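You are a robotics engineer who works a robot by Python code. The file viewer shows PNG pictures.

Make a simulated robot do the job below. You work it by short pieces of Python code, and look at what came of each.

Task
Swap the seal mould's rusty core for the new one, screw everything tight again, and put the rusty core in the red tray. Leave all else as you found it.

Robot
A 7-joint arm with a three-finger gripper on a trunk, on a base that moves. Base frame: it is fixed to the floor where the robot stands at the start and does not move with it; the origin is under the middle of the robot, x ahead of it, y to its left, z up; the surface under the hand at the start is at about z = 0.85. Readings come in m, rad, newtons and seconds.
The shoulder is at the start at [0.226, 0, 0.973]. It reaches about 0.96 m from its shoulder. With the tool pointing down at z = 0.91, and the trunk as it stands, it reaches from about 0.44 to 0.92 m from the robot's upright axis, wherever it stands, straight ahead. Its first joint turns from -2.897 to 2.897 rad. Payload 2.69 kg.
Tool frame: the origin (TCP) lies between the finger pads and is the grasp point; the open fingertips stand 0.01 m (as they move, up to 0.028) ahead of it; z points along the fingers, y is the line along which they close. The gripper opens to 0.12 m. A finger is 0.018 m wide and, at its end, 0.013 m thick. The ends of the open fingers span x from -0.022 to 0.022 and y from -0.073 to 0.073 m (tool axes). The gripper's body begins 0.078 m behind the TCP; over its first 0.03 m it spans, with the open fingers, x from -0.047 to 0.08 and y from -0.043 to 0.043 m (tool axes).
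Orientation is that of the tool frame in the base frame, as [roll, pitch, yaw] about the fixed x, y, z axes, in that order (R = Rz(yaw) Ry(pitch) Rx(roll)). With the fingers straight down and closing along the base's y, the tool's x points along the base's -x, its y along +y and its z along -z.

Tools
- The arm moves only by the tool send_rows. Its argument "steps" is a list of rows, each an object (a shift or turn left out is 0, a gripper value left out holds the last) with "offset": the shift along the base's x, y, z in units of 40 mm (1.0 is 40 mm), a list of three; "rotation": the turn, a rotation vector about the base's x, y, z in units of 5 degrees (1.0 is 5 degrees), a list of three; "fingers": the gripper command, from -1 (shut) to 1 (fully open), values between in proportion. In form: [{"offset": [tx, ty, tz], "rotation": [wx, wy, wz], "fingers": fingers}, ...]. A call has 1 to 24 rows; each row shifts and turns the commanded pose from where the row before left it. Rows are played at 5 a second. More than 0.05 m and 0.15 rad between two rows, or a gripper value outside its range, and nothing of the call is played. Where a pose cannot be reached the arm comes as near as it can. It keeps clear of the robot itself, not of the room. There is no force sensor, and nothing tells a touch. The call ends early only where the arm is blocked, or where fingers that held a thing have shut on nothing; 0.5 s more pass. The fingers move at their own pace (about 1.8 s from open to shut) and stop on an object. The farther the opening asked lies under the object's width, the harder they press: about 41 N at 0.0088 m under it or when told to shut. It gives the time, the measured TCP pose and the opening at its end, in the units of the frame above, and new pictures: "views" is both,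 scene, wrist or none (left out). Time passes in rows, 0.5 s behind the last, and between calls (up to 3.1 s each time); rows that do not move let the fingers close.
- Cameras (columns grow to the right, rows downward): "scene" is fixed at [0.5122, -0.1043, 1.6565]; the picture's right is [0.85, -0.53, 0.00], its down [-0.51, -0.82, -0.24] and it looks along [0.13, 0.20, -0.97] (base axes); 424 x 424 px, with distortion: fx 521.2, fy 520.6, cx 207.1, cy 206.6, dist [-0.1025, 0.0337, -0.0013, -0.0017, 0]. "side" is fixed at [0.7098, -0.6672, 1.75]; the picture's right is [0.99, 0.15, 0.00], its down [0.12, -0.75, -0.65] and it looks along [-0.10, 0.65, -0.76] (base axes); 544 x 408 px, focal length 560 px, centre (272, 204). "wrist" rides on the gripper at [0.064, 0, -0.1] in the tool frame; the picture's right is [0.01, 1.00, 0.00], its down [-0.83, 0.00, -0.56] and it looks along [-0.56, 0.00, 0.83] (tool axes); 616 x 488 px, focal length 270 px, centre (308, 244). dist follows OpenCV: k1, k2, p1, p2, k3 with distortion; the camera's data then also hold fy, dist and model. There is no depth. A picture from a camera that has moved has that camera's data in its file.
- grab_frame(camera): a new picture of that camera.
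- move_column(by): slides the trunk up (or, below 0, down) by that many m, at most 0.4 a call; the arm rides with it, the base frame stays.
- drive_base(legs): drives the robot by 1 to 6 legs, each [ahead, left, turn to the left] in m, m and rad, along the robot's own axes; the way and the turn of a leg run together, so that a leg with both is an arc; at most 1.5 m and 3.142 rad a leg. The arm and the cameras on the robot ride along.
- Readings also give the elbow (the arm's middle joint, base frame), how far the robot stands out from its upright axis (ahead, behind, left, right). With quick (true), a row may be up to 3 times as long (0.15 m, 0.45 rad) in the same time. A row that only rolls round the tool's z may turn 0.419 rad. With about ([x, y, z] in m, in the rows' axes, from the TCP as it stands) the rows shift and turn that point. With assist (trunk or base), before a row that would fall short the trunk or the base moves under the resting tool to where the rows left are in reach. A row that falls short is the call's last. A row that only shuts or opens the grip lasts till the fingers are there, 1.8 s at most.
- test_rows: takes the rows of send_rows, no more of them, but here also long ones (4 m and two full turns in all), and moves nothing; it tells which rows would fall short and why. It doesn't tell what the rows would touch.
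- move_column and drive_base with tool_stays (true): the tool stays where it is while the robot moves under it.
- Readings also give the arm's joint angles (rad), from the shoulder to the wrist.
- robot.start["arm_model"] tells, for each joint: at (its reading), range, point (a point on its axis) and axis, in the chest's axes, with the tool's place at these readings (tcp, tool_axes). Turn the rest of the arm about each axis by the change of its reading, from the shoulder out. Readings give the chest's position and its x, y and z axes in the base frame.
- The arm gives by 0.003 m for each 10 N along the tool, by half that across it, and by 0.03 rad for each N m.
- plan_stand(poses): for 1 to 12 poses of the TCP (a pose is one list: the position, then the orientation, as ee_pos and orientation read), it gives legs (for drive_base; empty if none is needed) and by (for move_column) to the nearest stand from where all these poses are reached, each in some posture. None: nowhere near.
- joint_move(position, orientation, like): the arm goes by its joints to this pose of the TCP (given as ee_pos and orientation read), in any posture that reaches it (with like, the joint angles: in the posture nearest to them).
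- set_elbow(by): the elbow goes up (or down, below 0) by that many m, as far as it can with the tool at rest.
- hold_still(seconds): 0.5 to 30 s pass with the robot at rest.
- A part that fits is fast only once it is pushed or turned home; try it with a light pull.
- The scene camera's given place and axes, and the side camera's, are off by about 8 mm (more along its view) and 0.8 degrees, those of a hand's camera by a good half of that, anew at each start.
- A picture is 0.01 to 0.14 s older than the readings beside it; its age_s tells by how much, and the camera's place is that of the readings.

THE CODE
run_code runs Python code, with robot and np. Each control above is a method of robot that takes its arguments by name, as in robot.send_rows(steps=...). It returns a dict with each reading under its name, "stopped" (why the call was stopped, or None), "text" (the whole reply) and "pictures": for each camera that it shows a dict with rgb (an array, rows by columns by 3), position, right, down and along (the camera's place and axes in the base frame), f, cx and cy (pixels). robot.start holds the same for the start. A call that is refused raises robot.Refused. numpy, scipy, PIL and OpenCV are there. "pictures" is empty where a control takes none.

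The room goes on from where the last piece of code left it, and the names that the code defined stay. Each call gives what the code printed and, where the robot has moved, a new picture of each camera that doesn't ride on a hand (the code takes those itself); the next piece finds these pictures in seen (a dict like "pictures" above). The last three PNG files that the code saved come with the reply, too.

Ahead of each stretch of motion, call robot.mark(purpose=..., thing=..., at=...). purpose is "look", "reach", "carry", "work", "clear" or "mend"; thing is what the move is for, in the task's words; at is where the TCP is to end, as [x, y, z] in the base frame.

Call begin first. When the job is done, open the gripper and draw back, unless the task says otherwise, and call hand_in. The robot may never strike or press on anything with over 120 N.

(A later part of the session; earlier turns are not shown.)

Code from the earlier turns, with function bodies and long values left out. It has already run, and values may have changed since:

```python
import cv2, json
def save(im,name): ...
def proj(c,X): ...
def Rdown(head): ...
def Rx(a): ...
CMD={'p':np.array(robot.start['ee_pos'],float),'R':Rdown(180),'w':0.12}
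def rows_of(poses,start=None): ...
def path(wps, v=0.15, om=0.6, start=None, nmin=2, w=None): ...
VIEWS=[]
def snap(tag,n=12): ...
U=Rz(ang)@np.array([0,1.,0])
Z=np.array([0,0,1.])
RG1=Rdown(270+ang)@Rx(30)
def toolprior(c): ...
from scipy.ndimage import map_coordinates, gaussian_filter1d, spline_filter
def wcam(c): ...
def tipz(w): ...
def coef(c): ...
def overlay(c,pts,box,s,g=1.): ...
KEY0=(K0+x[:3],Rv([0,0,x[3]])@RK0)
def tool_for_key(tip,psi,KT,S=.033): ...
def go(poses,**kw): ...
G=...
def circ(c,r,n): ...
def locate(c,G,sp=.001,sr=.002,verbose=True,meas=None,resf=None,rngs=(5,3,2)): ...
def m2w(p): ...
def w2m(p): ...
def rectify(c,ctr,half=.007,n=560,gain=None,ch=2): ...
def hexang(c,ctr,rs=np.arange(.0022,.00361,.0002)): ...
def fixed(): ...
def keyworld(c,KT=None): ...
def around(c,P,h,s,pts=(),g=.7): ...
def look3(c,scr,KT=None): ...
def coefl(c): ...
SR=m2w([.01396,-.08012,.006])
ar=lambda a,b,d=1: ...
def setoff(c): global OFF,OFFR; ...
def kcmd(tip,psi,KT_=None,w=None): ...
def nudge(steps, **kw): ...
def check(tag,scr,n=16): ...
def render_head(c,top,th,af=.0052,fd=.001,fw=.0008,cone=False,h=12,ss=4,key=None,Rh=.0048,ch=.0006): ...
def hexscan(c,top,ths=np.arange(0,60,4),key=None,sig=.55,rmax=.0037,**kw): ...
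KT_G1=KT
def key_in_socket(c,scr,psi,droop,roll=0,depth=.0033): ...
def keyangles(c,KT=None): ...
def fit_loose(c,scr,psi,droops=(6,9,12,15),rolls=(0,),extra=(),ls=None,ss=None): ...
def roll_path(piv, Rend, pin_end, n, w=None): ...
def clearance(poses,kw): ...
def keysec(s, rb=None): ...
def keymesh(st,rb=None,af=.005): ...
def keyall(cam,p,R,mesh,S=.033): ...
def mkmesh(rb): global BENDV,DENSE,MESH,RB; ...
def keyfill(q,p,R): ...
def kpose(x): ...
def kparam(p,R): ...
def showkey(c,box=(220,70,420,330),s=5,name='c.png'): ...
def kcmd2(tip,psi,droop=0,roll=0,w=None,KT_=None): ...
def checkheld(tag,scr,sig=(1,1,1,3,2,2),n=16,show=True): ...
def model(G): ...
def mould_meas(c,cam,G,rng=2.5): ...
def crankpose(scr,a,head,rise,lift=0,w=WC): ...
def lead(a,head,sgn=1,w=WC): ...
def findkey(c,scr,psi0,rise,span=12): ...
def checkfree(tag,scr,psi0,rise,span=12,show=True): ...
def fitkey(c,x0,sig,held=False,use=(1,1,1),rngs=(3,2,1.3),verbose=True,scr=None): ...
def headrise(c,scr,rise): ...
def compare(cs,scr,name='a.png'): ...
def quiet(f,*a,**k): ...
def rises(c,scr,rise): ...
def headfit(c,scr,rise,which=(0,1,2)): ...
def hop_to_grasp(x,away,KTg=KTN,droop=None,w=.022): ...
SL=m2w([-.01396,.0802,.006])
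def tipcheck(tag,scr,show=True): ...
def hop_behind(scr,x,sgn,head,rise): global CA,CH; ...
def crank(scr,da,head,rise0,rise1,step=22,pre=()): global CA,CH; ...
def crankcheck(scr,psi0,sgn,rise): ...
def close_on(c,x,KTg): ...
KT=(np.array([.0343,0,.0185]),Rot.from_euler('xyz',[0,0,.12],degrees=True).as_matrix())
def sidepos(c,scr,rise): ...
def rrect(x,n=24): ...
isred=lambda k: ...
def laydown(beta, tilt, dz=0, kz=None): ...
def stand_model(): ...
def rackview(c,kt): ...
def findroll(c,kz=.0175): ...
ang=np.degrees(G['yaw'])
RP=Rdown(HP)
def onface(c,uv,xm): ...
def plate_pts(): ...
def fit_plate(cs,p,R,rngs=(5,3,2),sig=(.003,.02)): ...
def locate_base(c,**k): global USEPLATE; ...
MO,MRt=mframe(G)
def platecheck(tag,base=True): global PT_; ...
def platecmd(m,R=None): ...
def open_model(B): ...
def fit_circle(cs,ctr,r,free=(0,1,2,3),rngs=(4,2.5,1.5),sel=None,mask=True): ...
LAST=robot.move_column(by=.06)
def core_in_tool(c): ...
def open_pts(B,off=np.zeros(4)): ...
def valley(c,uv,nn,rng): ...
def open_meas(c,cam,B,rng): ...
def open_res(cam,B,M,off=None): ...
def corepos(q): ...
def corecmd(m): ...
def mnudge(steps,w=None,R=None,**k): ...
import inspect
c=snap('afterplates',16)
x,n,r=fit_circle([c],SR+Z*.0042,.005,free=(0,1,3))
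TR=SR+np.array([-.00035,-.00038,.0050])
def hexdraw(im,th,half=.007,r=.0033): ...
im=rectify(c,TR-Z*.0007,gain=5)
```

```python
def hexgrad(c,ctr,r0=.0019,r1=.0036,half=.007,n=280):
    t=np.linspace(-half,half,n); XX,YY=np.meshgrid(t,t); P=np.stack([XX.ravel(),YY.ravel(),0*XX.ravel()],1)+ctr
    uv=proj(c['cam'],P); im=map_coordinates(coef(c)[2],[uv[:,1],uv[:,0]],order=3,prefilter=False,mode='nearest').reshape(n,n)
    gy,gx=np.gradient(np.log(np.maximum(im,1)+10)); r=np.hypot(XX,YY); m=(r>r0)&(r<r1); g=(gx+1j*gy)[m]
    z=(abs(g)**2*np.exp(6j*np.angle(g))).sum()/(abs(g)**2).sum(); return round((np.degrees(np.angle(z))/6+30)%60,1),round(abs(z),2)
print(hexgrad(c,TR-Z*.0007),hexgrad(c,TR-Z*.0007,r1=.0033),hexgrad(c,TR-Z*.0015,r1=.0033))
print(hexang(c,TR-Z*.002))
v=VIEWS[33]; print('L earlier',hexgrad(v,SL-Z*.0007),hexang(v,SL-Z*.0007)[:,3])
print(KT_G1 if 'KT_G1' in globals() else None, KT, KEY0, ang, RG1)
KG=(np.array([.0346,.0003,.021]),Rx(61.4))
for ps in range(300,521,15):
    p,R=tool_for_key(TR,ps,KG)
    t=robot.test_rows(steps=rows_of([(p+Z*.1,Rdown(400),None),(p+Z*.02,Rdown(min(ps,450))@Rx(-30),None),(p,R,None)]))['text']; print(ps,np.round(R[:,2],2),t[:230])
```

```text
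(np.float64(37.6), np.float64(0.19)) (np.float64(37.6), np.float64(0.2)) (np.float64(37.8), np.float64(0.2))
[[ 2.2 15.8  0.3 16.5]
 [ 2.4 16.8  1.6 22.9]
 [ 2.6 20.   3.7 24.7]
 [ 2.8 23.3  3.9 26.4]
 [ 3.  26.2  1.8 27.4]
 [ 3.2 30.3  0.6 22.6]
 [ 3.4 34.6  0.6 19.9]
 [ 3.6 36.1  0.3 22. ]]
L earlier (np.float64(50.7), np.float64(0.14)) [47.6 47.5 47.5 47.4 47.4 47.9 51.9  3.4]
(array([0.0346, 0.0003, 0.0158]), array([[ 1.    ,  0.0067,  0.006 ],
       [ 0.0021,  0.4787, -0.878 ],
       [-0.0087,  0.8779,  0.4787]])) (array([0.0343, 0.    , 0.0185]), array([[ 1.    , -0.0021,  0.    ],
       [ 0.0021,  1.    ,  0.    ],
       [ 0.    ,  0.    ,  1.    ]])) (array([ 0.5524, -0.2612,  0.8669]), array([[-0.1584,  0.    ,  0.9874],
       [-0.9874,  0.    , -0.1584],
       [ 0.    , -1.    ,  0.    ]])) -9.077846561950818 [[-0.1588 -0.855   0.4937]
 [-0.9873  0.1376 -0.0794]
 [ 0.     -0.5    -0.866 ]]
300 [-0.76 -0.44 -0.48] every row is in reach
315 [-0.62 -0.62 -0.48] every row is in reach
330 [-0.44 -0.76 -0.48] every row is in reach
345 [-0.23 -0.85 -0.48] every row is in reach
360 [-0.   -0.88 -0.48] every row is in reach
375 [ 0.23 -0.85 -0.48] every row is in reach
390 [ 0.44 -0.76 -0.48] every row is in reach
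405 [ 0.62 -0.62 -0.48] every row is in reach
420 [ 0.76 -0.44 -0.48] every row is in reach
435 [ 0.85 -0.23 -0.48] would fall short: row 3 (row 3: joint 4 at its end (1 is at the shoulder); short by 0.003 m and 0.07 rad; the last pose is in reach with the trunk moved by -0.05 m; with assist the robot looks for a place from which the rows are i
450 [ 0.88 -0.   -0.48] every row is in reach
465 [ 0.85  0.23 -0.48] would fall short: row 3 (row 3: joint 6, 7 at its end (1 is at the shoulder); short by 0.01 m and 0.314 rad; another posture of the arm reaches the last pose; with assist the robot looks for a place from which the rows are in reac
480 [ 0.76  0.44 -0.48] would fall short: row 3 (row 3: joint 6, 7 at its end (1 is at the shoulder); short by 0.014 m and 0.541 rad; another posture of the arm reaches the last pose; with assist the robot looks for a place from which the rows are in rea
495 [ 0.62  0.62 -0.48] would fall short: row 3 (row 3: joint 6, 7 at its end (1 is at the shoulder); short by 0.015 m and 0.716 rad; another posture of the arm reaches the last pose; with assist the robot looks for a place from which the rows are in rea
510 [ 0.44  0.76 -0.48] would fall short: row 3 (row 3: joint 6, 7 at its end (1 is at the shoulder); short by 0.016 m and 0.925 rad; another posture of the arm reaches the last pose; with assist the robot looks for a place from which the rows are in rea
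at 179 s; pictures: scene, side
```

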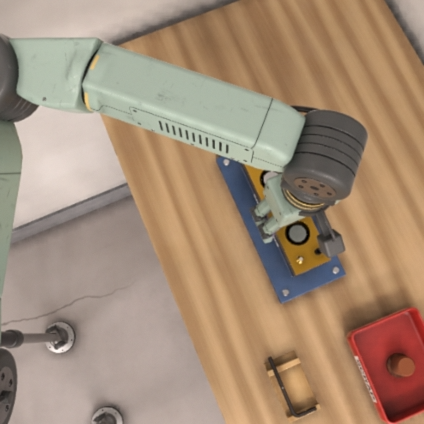

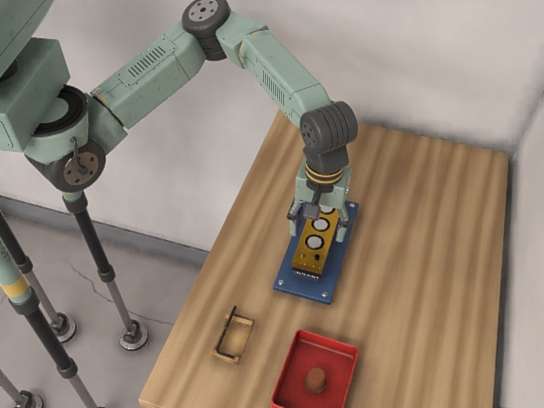

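```python
for i in (29,30,31,32,43,44,45,46,51):
    v=VIEWS[i]; print(i,v['tag'],None if v.get('kx') is None else (np.round(v['kx'][:3],4),np.round(np.degrees(v['kx'][3:]),1)))
for i in (2,3,4):
    v=VIEWS[i]; print(i,v['tag'],v['cmd']['p'],v['p'],v['w'],v['q'],np.round(RG1.T@(KEY0[0]-v['cmd']['p'])*1e3,1),np.round(RG1.T@(KEY0[0]-v['p'])*1e3,1))
OFF=np.array([.0002,.0008,.0024]); OFFR=np.eye(3)
PK=KEY0[0]+.033*U-RG1[:,2]*.021-OFF
robot.mark(purpose='reach',thing='hex key',at=[float(v) for v in PK])
pp=path([(CMD['p']+MRt@np.array([0,-.012,.03]),RP),(np.array([.62,-.12,.975]),Rdown(270+ang)@Rx(12)),(PK-RG1[:,2]*.06,RG1),(PK-RG1[:,2]*.018,RG1)],v=.15)
pp=[(p,R,.072 if i<2 else .014) for i,(p,R,_) in enumerate(pp)]
for p,R,w in pp: print(np.round(w2m(p)*1e3,1),w)
go(pp)
c=snap('prekey2',12); tp,tR=toolprior(c); rackview(c,(tR.T@(KEY0[0]-tp),tR.T@KEY0[1])); print('tool-cmd',(tp-CMD['p'])*1e3)
```

```text
29 crank6 (array([ 0.701 , -0.079 ,  0.9255]), array([2077.5,    8.9,    1.1]))
30 crank7 (array([ 0.701 , -0.0792,  0.9255]), array([2435.7,   11. ,    1.8]))
31 pregrip (array([ 0.7011, -0.0806,  0.9229]), array([266.3,   6.9,   2.9]))
32 grip2 (array([ 0.7013, -0.0803,  0.9258]), array([275.5,  15.7,   2.7]))
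43 pregripL (array([0.6986, 0.0818, 0.9253]), array([167.3,   8.9,  -0. ]))
44 grip3 (array([0.699 , 0.0831, 0.925 ]), array([167.2,   8.9,  -1.7]))
45 lastL1 (array([0.6996, 0.0823, 0.9251]), array([-30.1,   0. ,   0.5]))
46 lastL2 (array([0.699 , 0.0823, 0.9255]), array([116.2,   0.3,  -0.1]))
51 keyrest None
2 prekey [ 0.522  -0.2194  0.9363] [ 0.523  -0.2206  0.9353] 0.0301 [-0.527, 1.944, 1.101, 2.426, 1.489, 1.702, -0.222] [36.4  3.  78.4] [35.4  3.5 77. ]
3 atkey [ 0.5464 -0.2255  0.8858] [ 0.545  -0.2258  0.8844] 0.0143 [-0.524, 1.895, 1.276, 2.443, 1.648, 1.625, -0.225] [34.3 -0.6 22.2] [33.8 -2.4 21.7]
4 keygrip [ 0.5494 -0.226   0.8853] [ 0.5421 -0.224   0.881 ] 0.0051 [-0.522, 1.892, 1.281, 2.443, 1.635, 1.621, -0.222] [34.3  1.8 20.2] [35.1 -6.9 20.3]
[  0.2 -21.4  35.6] 0.072
[ -1.2 -34.7  50.4] 0.072
[-11.1 -56.4  53.8] 0.014
[-27.8 -83.5  56.1] 0.014
[ -46.6 -111.7   57.2] 0.014
[ -63.5 -137.    57.4] 0.014
[ -82.7 -164.    54.8] 0.014
[-104.3 -192.6   49. ] 0.014
[-124.4 -219.    40.6] 0.014
[-139.3 -239.3   29.9] 0.014
[-145.1 -249.6   17.6] 0.014
[-134.3 -250.9   -4.7] 0.014
[-124.1 -249.8  -19.3] 0.014
t 182.3 pos [0.5379, -0.2245, 0.8992] dp mm [-0.3  1.8  1. ] dR deg [ 0.26 -0.22 -0.21] w 0.0139 q [-0.497, 1.906, 1.419, 2.501, 1.752, 1.55, -0.316] chest [0.1254, -0.0006, 1.0327]
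view 78 prekey2 cam in tool [ 0.0635 -0.0005 -0.1007]
code98:12: UserWarning: Gimbal lock detected. Setting third angle to zero since it is not possible to uniquely determine all angles.
  c=snap('prekey2',12); tp,tR=toolprior(c); rackview(c,(tR.T@(KEY0[0]-tp),tR.T@KEY0[1])); print('tool-cmd',(tp-CMD['p'])*1e3)
key in tool [32.6 -0.8 38.5] [58.8 -0.6  0.2] corner/tip from rest [-1.3  0.3 -0.8] [-1.2  0.9 32.1]
tool-cmd [-0.8586  1.7486  1.3515]
at 182 s; pictures: scene, side, a.png
```

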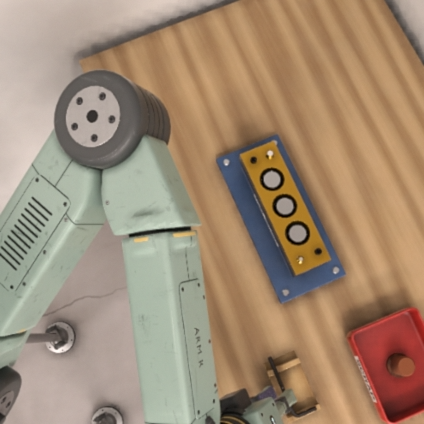

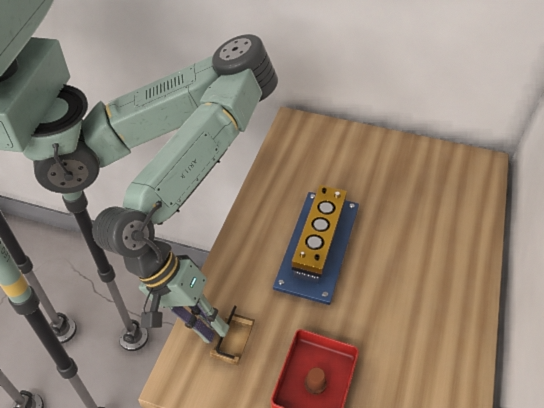

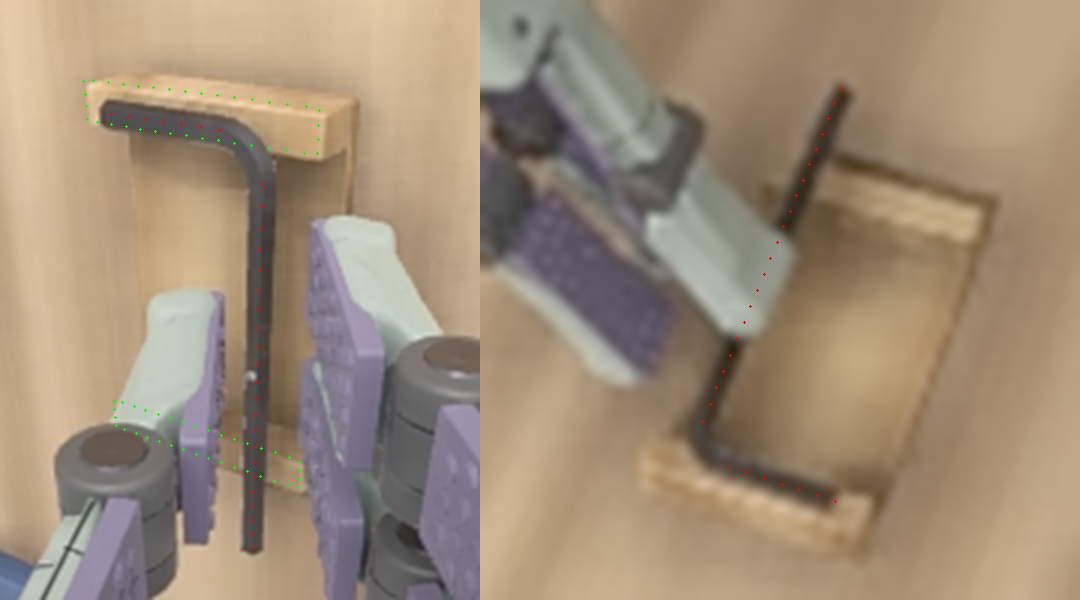

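```python
print(tipz(.014),tipz(.012),tipz(.005))
cur=c
for i in (3,4,5):
    v=dict(VIEWS[i]); v['cam']=wcam(v); v['tool']=toolprior(v); v.setdefault('fixed',cur['fixed']); tp,tR=v['tool']
    kt=(tR.T@(KEY0[0]-tp),tR.T@KEY0[1]) if i==3 else KT_G1
    x=fitkey(v,kparam(*keyworld(v,kt)),(3,3,3,3,3,8),held=False,use=(1,0,0),verbose=False,rngs=(6,4,2)); print(i,np.round(v['KT'][0]*1e3,1),np.round(KEY0[1].T@(kpose(x)[0]-KEY0[0])*1e3,1))
v=dict(cur); tp,tR=v['tool']; x=fitkey(v,kparam(*KEY0),(3,3,3,3,3,8),held=False,use=(1,0,1),verbose=False,rngs=(6,4,2)); print(np.round(v['KT'][0]*1e3,1),np.round(KEY0[1].T@(kpose(x)[0]-KEY0[0])*1e3,1))
save(np.hstack([overlay(VIEWS[i],[],(230,70,400,290),3,.7) for i in (3,4)]),'a.png')
```

```text
0.02761205611003551 0.02743983429127951 0.02669837326501484
solution.py:74: UserWarning: Gimbal lock detected. Setting third angle to zero since it is not possible to uniquely determine all angles.
3 [34.9 -2.6 20.3] [ 0.5 -0.9 -0.5]
4 [33.2  2.  21.8] [-1.2  6.  -7.5]
5 [34.6  0.3 16.4] [-115.9 -146.    68.1]
[32.4 -0.7 38.2] [-1.4  0.1 -1. ]
at 182 s; pictures: a.png
```

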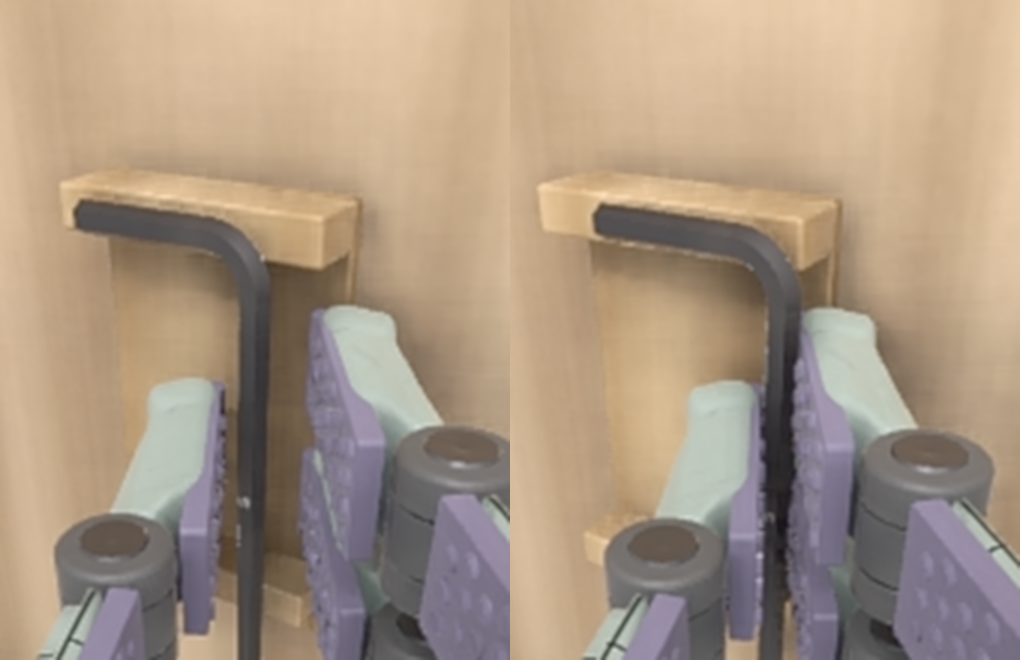

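```python
tp,tR=cur['tool']; d=tR@(np.array([.0325,-.00075,.0384])-np.array([.0340,.001,.0212])); pg=CMD['p']+d
go(path([(pg,RG1)],v=.05))
c=snap('atkey2',12); tp,tR=toolprior(c); rackview(c,(tR.T@(KEY0[0]-tp),tR.T@KEY0[1])); print('tool-cmd',(tp-CMD['p'])*1e3)
k=c['KT'][0]
if .0200<k[2]<.0226 and abs(k[1])<.0025:
    go([(pg,RG1,0)])
    c=snap('keygrip2',12); rackview(c,(np.array([k[0],.0003,k[2]]),Rx(60)))
```

```text
t 183.2 pos [0.548, -0.2258, 0.8861] dp mm [-0.5  0.6  1.9] dR deg [ 0.23 -0.04 -0.27] w 0.0144 q [-0.499, 1.89, 1.471, 2.491, 1.805, 1.527, -0.307] chest [0.1251, -0.0006, 1.0327]
view 79 atkey2 cam in tool [ 0.0636 -0.0004 -0.0989]
code100:3: UserWarning: Gimbal lock detected. Setting third angle to zero since it is not possible to uniquely determine all angles.
  c=snap('atkey2',12); tp,tR=toolprior(c); rackview(c,(tR.T@(KEY0[0]-tp),tR.T@KEY0[1])); print('tool-cmd',(tp-CMD['p'])*1e3)
key in tool [33.4  0.1 23.8] [57.3 -1.5  0.2] corner/tip from rest [-0.7  2.   1.6] [-0.9  3.5 34.5]
tool-cmd [-0.6061  0.4456  1.4798]
at 183 s; pictures: scene, side, a.png
```

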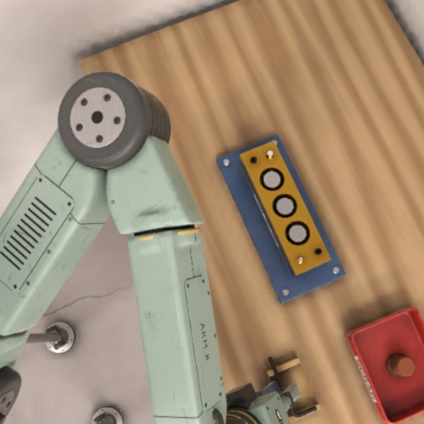

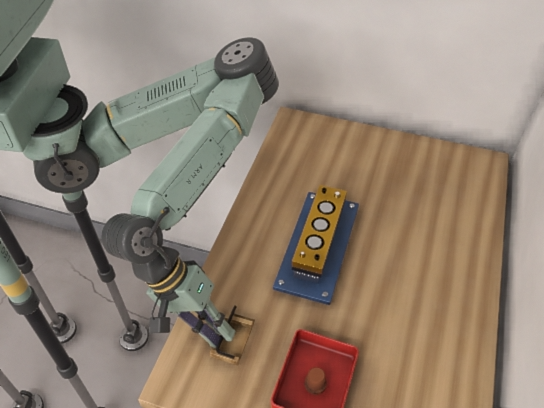

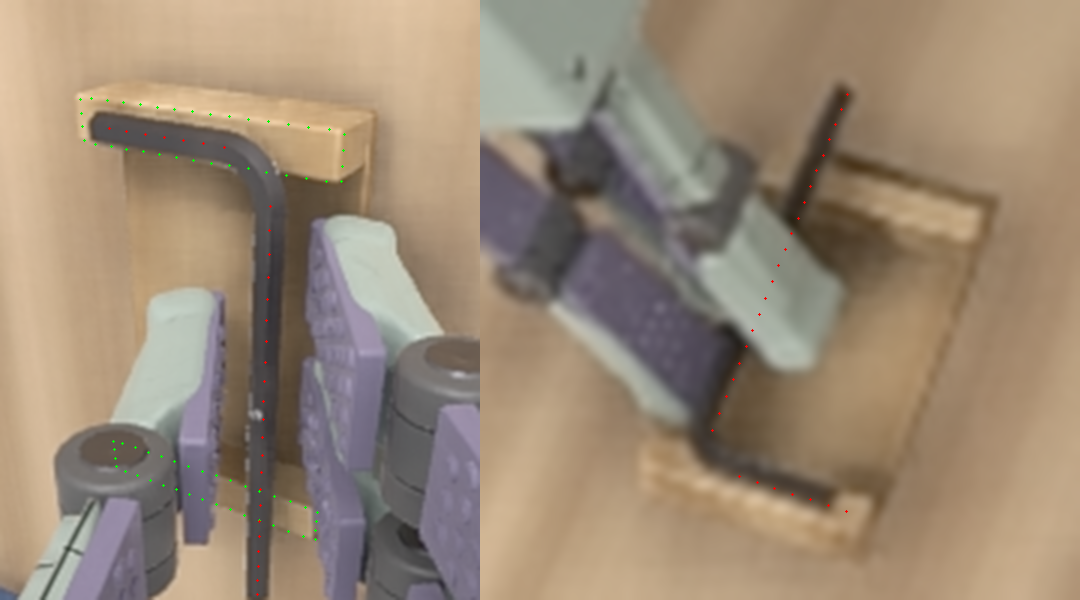

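```python
import warnings; warnings.filterwarnings('ignore')
print(tR.T@(KEY0[0]-tp)*1e3)
go([(pg,RG1,0)])
c=snap('keygrip2',12); rackview(c,(np.array([.0338,.0003,.0208]),Rx(60)))
v=dict(c); x=fitkey(v,kparam(*keyworld(c,(np.array([.0338,.0003,.0208]),Rx(60)))),(3,3,3,3,3,8),held=True,use=(1,0,1),rngs=(3,2,1.3))
```

```text
[34.0818  0.4959 21.329 ]
t 184.2 pos [0.5486, -0.2242, 0.8867] dp mm [0.1 2.2 2.5] dR deg [ 0.23 -0.04 -0.27] w 0.0058 q [-0.501, 1.888, 1.473, 2.489, 1.805, 1.525, -0.304] chest [0.1254, -0.0006, 1.0327]
view 80 keygrip2 cam in tool [ 0.0644 -0.0004 -0.0981]
key in tool [31.4  0.4 30. ] [-63.4  -3.5 179.9] corner/tip from rest [-4.   7.2  4.9] [-3.   5.2 37.9]
KEY tip [ 590.07 -264.22  861.63] psi,droop,roll [-100.8  182.5   87.3] sd [0.98 0.63 2.34] [1.25 2.12 3.35] [(25, 0.43), (6, 0.25)] ends [False  True]
  in tool [31.46  0.44 29.51] [-62.66  -3.03 179.88]
at 184 s; pictures: scene, side, a.png
```

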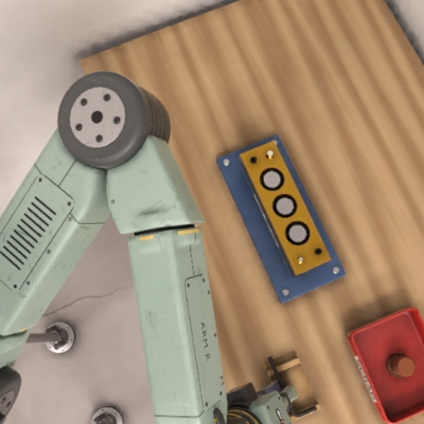

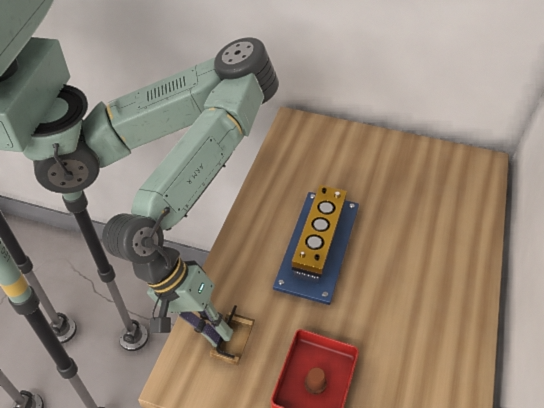

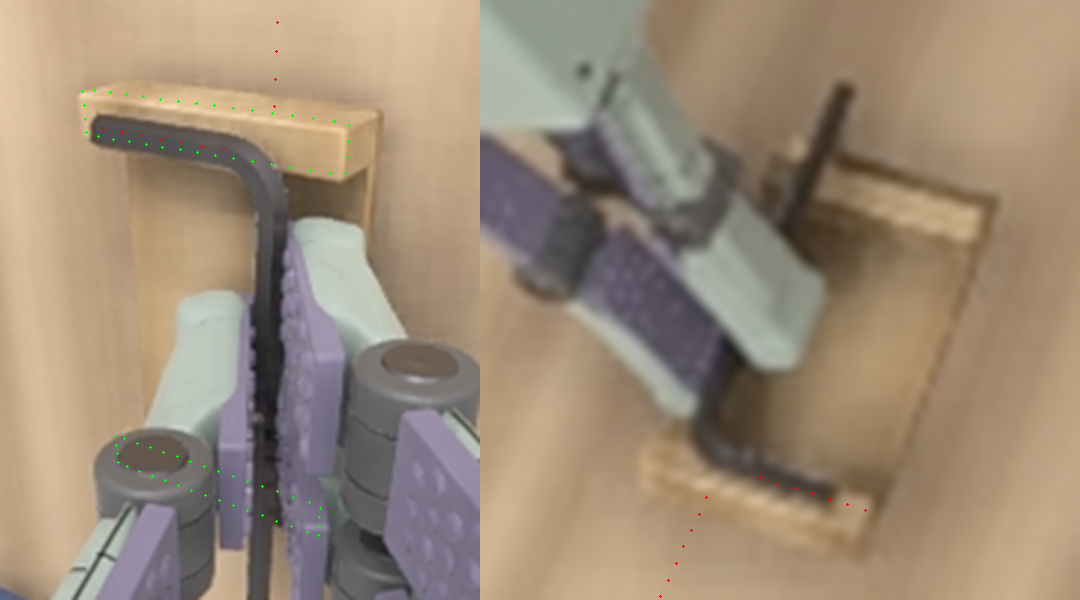

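```python
KT=(np.array([.034,.0003,.0203]),Rx(61)); OFF=np.array([0,.0015,.002])
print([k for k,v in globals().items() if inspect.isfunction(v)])
def T(ps): return robot.test_rows(steps=rows_of(ps))['text']
def carryR(psi0):
    h=kcmd2(TR+Z*.012,psi0)
    return [(CMD['p']+np.array([0,0,.04]),RG1,None),(np.array([.61,-.15,.99]),Rdown(330)@Rx(5),None),(np.array([.66,-.11,1.01]),Rdown(psi0-25)@Rx(-20),None),(h[0]+Z*.015,Rdown(psi0-3)@Rx(-50),None),h]
for psi0 in (450,420,390):
    for end in (300,285,270):
        sw=[kcmd2(TR-Z*.004,ps) for ps in np.arange(psi0,end-1,-15)]
        print(psi0,end,T(carryR(psi0)+sw)[:250])
```

```text
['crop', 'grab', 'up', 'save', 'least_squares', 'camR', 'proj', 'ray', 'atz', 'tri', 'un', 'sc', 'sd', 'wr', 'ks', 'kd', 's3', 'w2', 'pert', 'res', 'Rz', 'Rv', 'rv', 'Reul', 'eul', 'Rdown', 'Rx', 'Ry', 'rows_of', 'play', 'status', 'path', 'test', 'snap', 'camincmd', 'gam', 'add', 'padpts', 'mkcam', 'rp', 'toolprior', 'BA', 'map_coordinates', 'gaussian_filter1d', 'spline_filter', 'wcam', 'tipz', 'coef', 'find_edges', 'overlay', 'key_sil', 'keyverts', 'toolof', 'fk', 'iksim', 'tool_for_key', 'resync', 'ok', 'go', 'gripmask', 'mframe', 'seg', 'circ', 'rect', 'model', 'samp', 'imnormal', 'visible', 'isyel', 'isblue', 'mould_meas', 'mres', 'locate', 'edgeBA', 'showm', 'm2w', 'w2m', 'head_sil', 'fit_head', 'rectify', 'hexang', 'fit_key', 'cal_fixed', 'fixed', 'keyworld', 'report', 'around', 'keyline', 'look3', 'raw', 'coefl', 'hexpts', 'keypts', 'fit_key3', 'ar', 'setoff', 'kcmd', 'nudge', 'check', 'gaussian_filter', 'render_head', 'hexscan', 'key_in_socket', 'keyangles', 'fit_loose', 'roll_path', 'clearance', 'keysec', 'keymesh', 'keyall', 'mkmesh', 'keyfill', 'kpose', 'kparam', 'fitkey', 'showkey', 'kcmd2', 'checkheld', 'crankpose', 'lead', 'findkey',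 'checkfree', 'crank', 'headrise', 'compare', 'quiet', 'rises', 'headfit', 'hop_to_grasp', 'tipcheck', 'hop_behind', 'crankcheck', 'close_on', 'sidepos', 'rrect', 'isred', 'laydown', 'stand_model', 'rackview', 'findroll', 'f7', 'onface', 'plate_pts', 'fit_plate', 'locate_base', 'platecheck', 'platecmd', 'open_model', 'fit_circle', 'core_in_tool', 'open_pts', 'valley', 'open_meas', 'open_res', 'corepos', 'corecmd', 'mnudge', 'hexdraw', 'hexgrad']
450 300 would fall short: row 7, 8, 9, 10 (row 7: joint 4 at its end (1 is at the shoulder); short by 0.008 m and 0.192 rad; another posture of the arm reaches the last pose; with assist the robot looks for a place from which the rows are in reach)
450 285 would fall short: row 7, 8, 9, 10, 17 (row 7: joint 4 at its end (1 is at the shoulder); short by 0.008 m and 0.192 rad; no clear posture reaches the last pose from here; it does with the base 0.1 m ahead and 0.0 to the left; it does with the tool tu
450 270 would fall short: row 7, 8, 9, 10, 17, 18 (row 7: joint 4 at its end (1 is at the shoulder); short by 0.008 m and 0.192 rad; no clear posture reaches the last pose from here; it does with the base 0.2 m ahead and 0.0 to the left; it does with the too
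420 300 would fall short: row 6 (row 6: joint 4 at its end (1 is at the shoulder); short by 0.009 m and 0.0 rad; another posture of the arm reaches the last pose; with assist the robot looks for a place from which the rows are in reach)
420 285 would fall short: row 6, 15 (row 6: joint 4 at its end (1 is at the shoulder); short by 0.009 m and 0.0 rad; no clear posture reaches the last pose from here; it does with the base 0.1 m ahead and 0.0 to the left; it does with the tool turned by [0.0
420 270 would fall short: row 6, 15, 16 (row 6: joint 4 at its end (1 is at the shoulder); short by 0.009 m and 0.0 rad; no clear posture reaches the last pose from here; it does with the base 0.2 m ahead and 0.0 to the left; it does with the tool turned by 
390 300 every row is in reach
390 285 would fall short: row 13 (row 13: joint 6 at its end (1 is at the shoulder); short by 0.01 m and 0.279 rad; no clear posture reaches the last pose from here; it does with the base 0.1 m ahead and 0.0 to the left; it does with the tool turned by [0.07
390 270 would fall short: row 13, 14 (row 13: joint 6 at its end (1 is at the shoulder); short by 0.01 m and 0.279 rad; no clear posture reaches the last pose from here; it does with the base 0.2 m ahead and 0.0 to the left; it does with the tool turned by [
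at 184 s; pictures: scene, side
```

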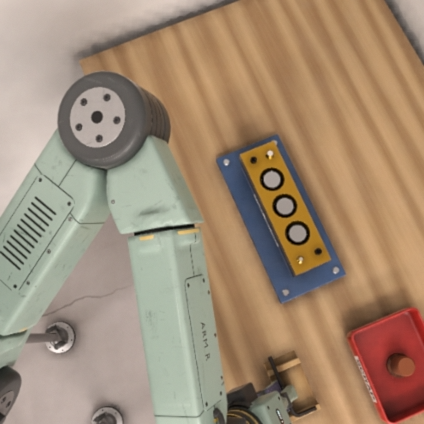

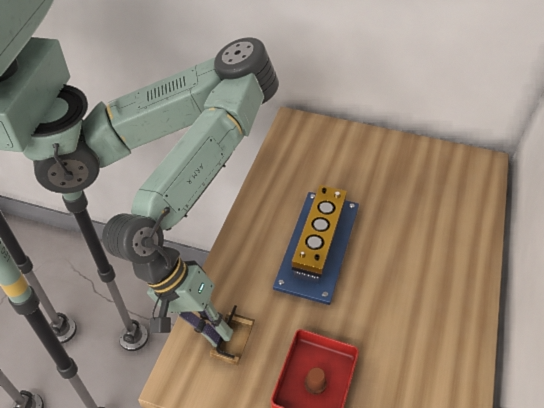

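```python
h=kcmd2(TR+Z*.006,391)
wps=[(CMD['p']+np.array([0,0,.03]),RG1),(np.array([.60,-.16,.985]),Rdown(320)@Rx(8)),(np.array([.655,-.105,1.005]),Rdown(368)@Rx(-28)),(h[0]+Z*.014,Rdown(389)@Rx(-56)),h[:2]]
pp=path(wps,v=.15,om=.7)
for p,R,w in pp: print(np.round(w2m(p+OFF+R@(KT[0]+KT[1][:,2]*.033))*1e3,1),end=' ')
robot.mark(purpose='carry',thing='hex key',at=[float(v) for v in kcmd2(TR-Z*.004,391)[0]])
go(pp)
c=snap('hoverR2',16); c['KT']=KT; locate(c,G); x=fitkey(c,kparam(*keyworld(c,KT)),(2,2,2,2,3,4),held=True,scr=TR,rngs=(5,3,2,1.3)); look3(c,TR); showkey(c,(100,0,520,380),3); print(LAST['elbow'])
```

```text
[ -71.3 -280.8  -32. ] [ -69.5 -278.   -12. ] [ -64.6 -268.6    0.3] [ -58.7 -255.7   10.4] [ -52.2 -240.1   18.6] [ -45.7 -222.9   25. ] [ -39.4 -205.    29.9] [ -33.9 -187.4   33.6] [ -29.5 -171.2   36.2] [ -26.  -158.    38.4] [ -21.2 -147.1   40.8] [ -16.  -136.4   42.8] [ -10.7 -126.2   44.4] [  -5.8 -116.6   45.4] [  -1.7 -107.8   45.9] [   1.  -100.2   45.6] [  2.1 -93.9  44.5] [  3.7 -89.4  43.6] [  6.2 -84.9  41.8] [  8.4 -81.   38.7] [ 10.3 -78.8  34.3] [ 12.2 -79.4  27.4] [ 13.7 -80.6  17. ] t 189.4 pos [0.6623, -0.0848, 0.9766] dp mm [-0.3 -0.2  1.5] dR deg [-0.03  0.05  0.05] w 0.0049 q [-1.363, 1.304, 1.255, 2.334, 1.445, 0.922, -1.457] chest [0.1265, -0.0003, 1.032]
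view 81 hoverR2 cam in tool [ 0.0658 -0.0012 -0.1001]
hoverR2 n 107 rms 0.32 dp [-2.2   0.17 -0.03] dr [ 0.05 -0.22  0.03] tool-cmd [-1.55  1.02  1.44] [ 0.1  -0.18  0.06]
KEY tip [-1.11 -0.44  5.99] psi,droop,roll [31.5  0.5 -1.8] sd [0.26 0.5  0.17] [0.13 0.14 1.02] [(22, 0.36), (38, 0.23), (52, 0.13)] ends [ True  True]
  in tool [34.06  0.26 19.38] [59.19  0.52  0.02]
[0.329, 0.339, 0.9482]
at 189 s; pictures: scene, side, b.png, a.png, c.png
```

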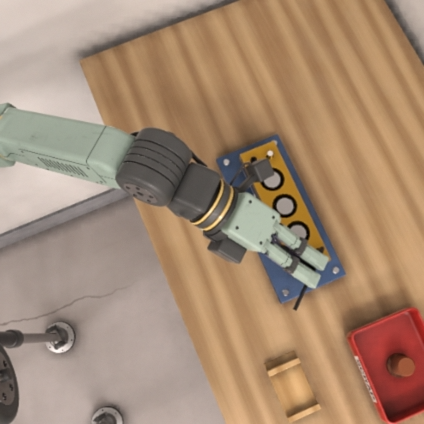

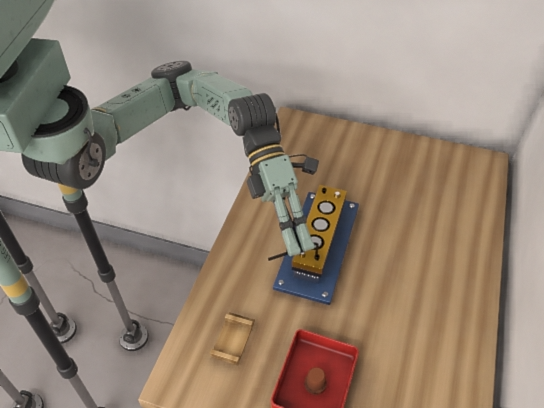

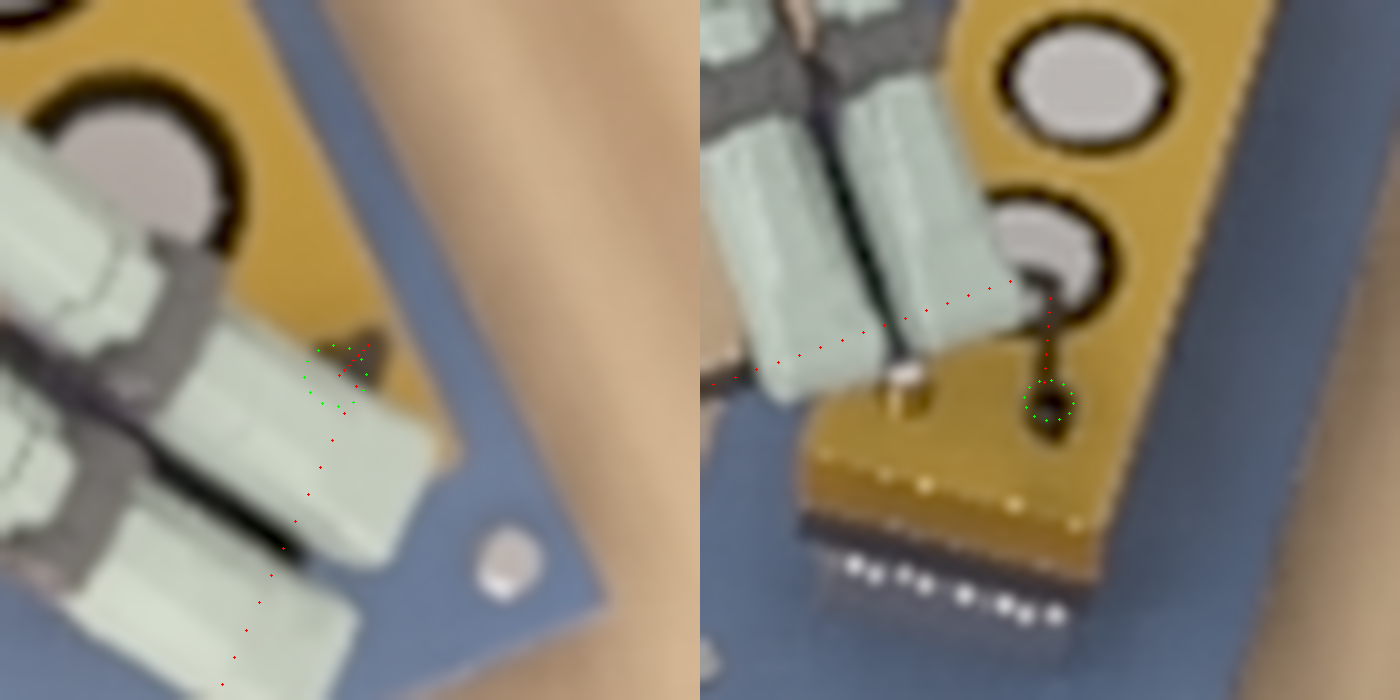

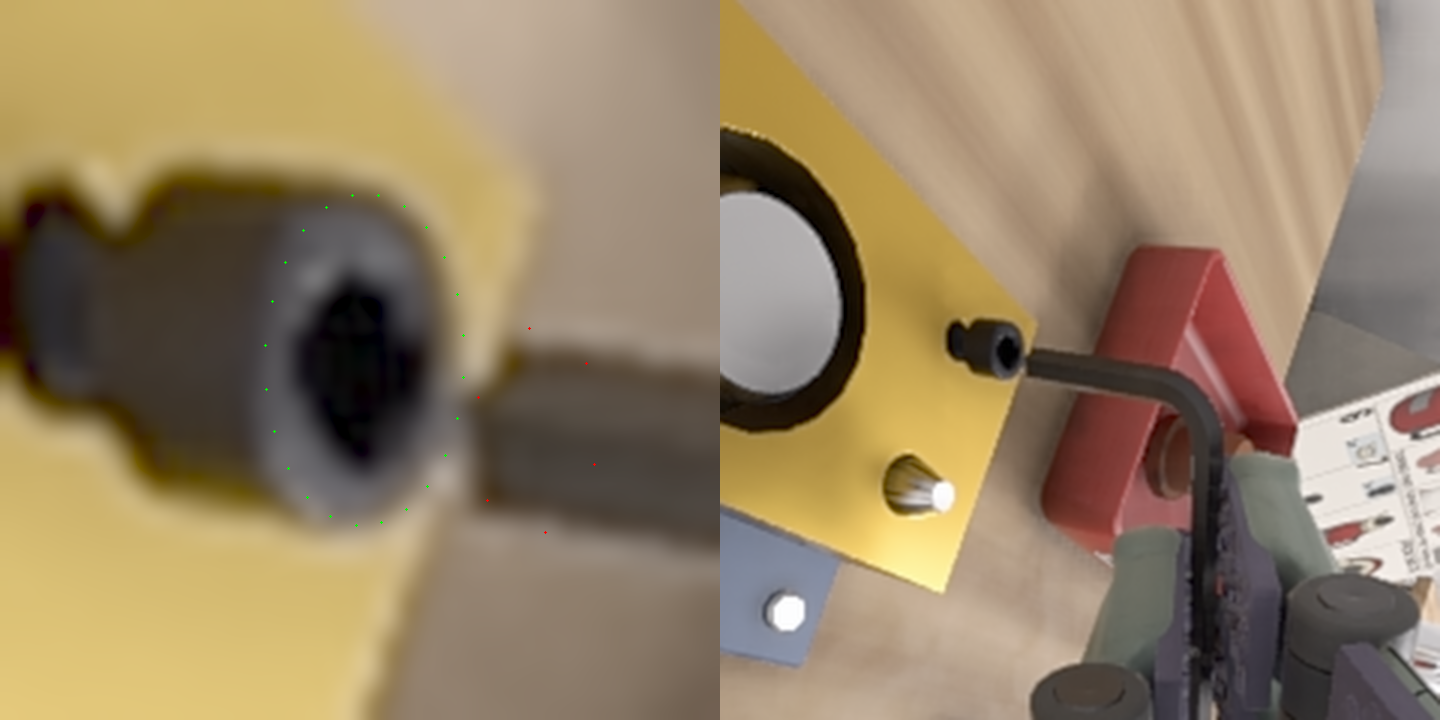

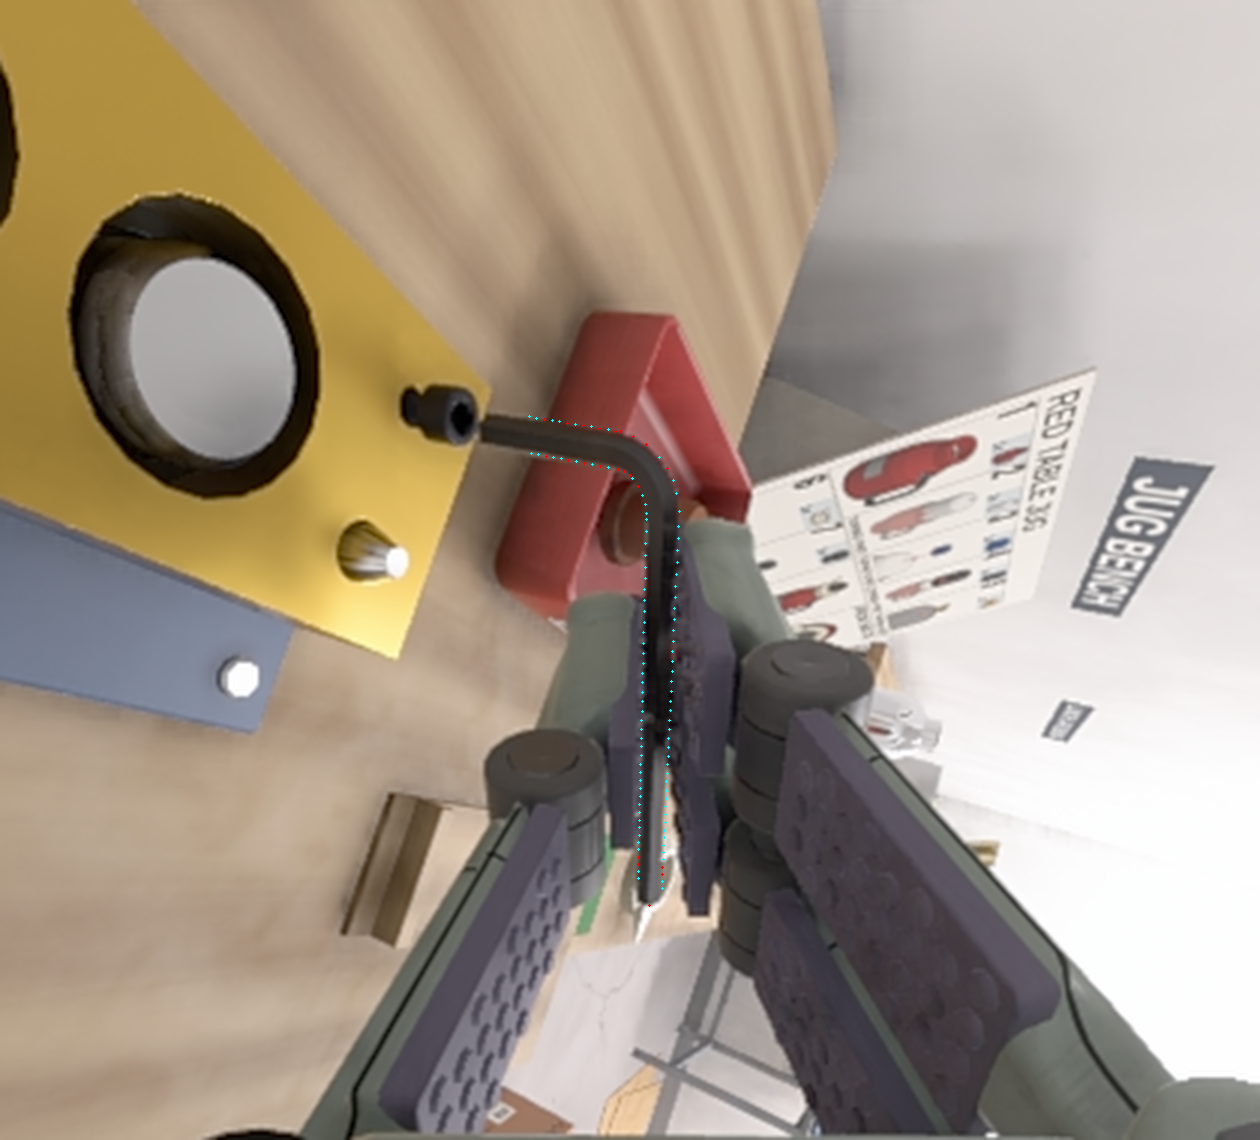

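```python
KT=c['KT']; hd=headfit(c,SR,.005)
nudge([(0.7,0.3,-2.5),(1.1,0.45,-5.2)])
c=checkheld('mouthR2',TR,sig=(.6,.6,.6,1,1,1),show=False); look3(c,TR)
```

```text
head [-0.35 -0.31  5.12] sd [0.1  0.35 0.29] [14, 0, 11]
t 190.0 pos [0.6638, -0.0834, 0.971] dp mm [0.1 0.8 1.1] dR deg [0.02 0.08 0.11] w 0.0049 q [-1.365, 1.297, 1.267, 2.33, 1.452, 0.92, -1.447] chest [0.1265, -0.0003, 1.032]
view 82 mouthR2 cam in tool [ 0.0636  0.0011 -0.1011]
mouthR2 n 111 rms 0.32 dp [-0.91  0.33 -0.42] dr [ 0.06 -0.24 -0.05] tool-cmd [-0.68  1.42  1.95] [ 0.1  -0.2   0.07]
by grip: tip [0.87 0.42 1.32] [31.5  0.5 -1.8]
KEY tip [0.89 0.07 1.23] psi,droop,roll [31.3  0.4 -1.7] sd [0.17 0.39 0.28] [0.23 0.2  0.69] [(18, 0.47), (32, 0.17), (40, 0.16)] ends [ True  True]
  in tool [33.95  0.38 19.76] [59.32  0.3   0.03]
at 190 s; pictures: scene, side, b.png, a.png
```

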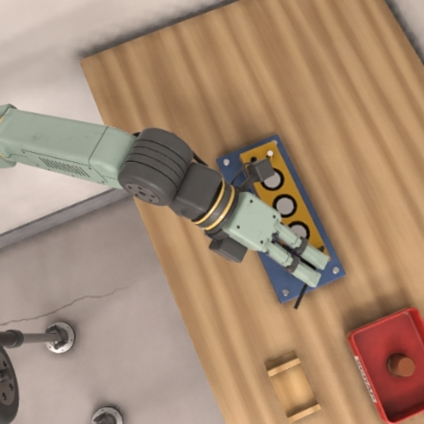

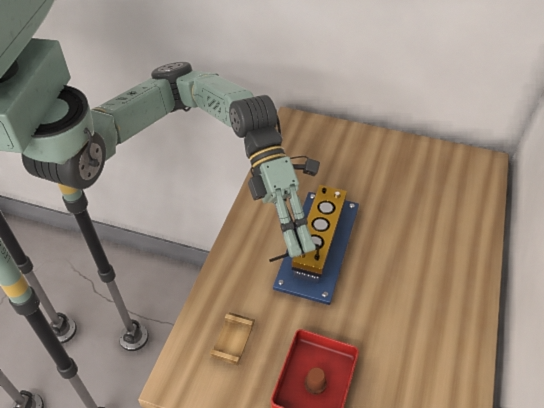

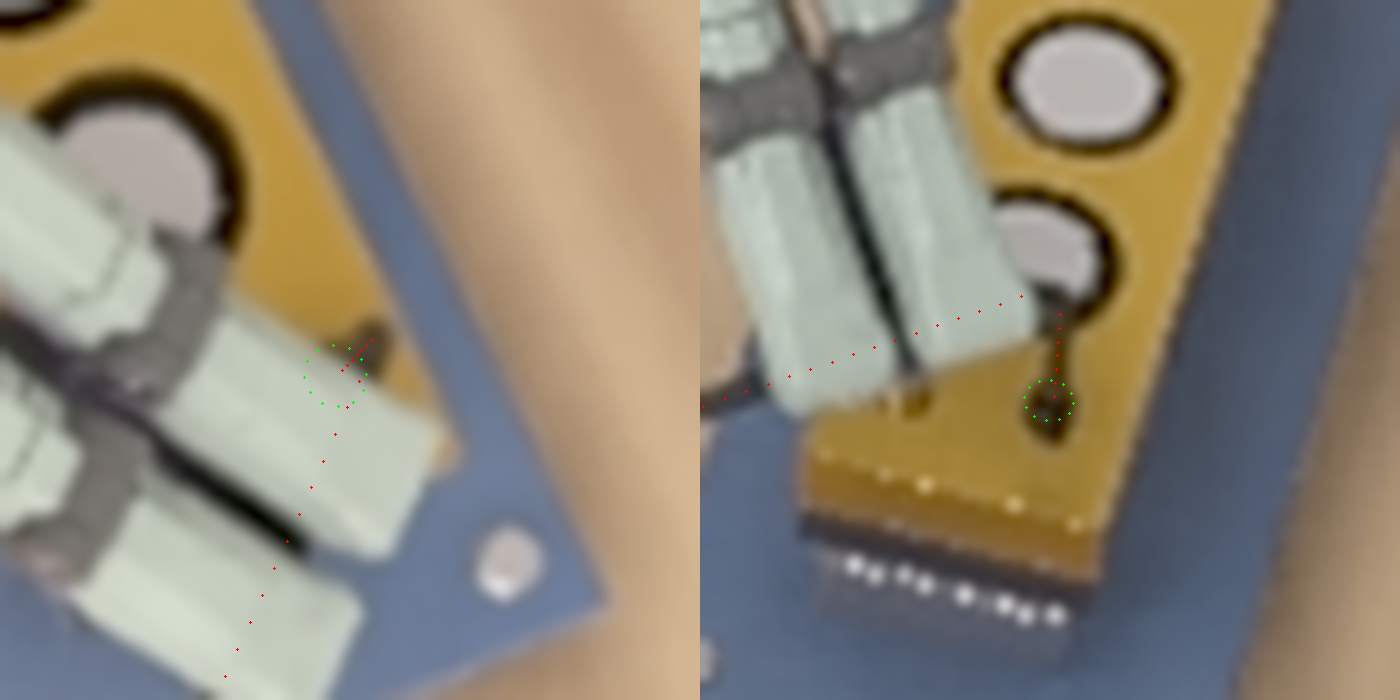

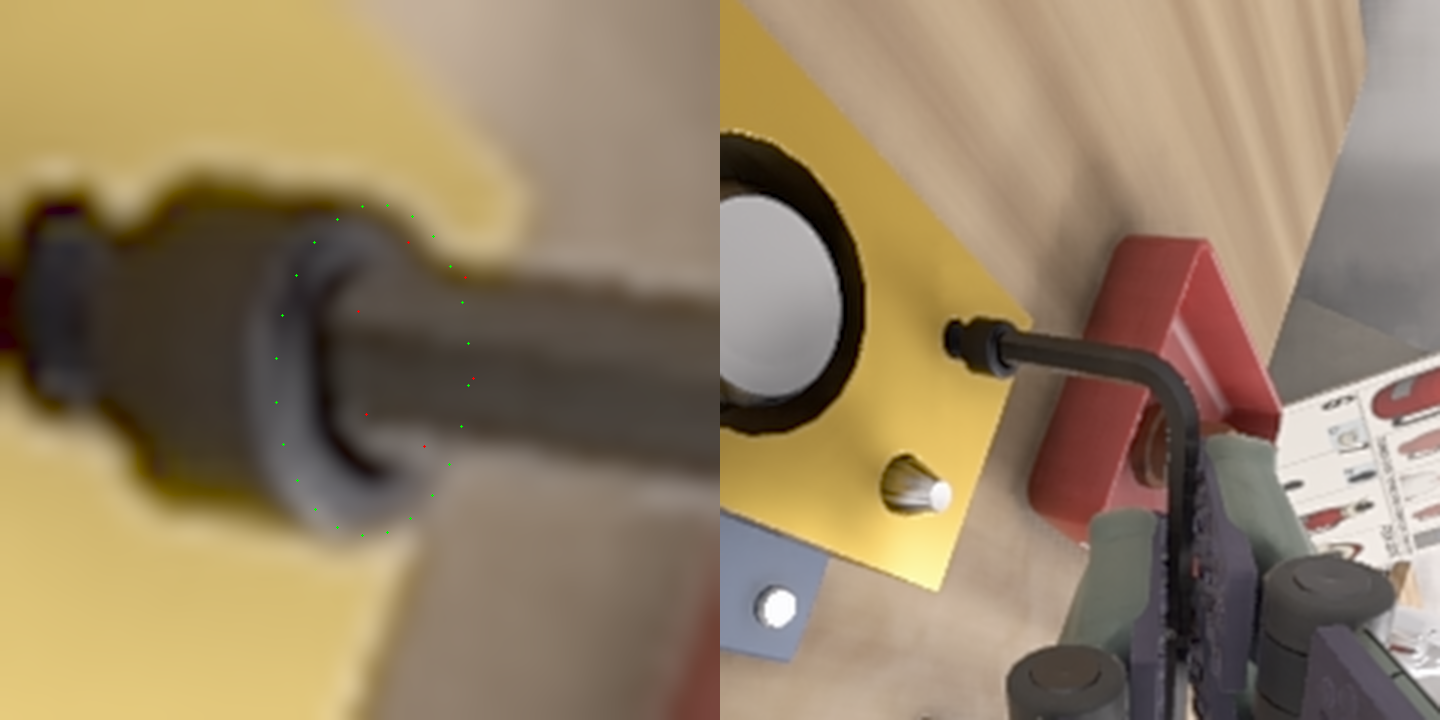

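```python
KT=(np.array([.034,.0003,.0196]),c['KT'][1])
nudge([(-.5,-.15,-.8),(-.5,-.15,-2.8),(-.5,-.15,-4.8,-1),(-.5,-.15,-6.2,-2)])
c=checkheld('inR_2',TR,sig=(.6,.6,.6,1,1,1),show=False); look3(c,TR)
```

```text
t 191.1 pos [0.6621, -0.0813, 0.9671] dp mm [-1.   1.7  3.4] dR deg [-0.2  -0.57  0.1 ] w 0.0055 q [-1.37, 1.269, 1.278, 2.316, 1.421, 0.929, -1.372] chest [0.1262, -0.0004, 1.0322]
view 83 inR_2 cam in tool [ 0.0648  0.0004 -0.0984]
inR_2 n 110 rms 0.33 dp [-1.34 -0.17 -0.69] dr [ 0.09 -0.23  0.07] tool-cmd [-1.29  1.23  3.07] [-0.15 -0.86  0.08]
by grip: tip [ 0.18 -0.3  -3.4 ] [29.3  0.8 -2.2]
KEY tip [ 0.45 -0.66 -3.6 ] psi,droop,roll [29.4  1.  -2.6] sd [0.17 0.42 0.16] [0.18 0.13 0.72] [(28, 0.37), (36, 0.15), (44, 0.17)] ends [ True  True]
  in tool [33.93  0.23 19.92] [58.96  0.48  0.17]
at 191 s; pictures: scene, side, b.png, a.png
```

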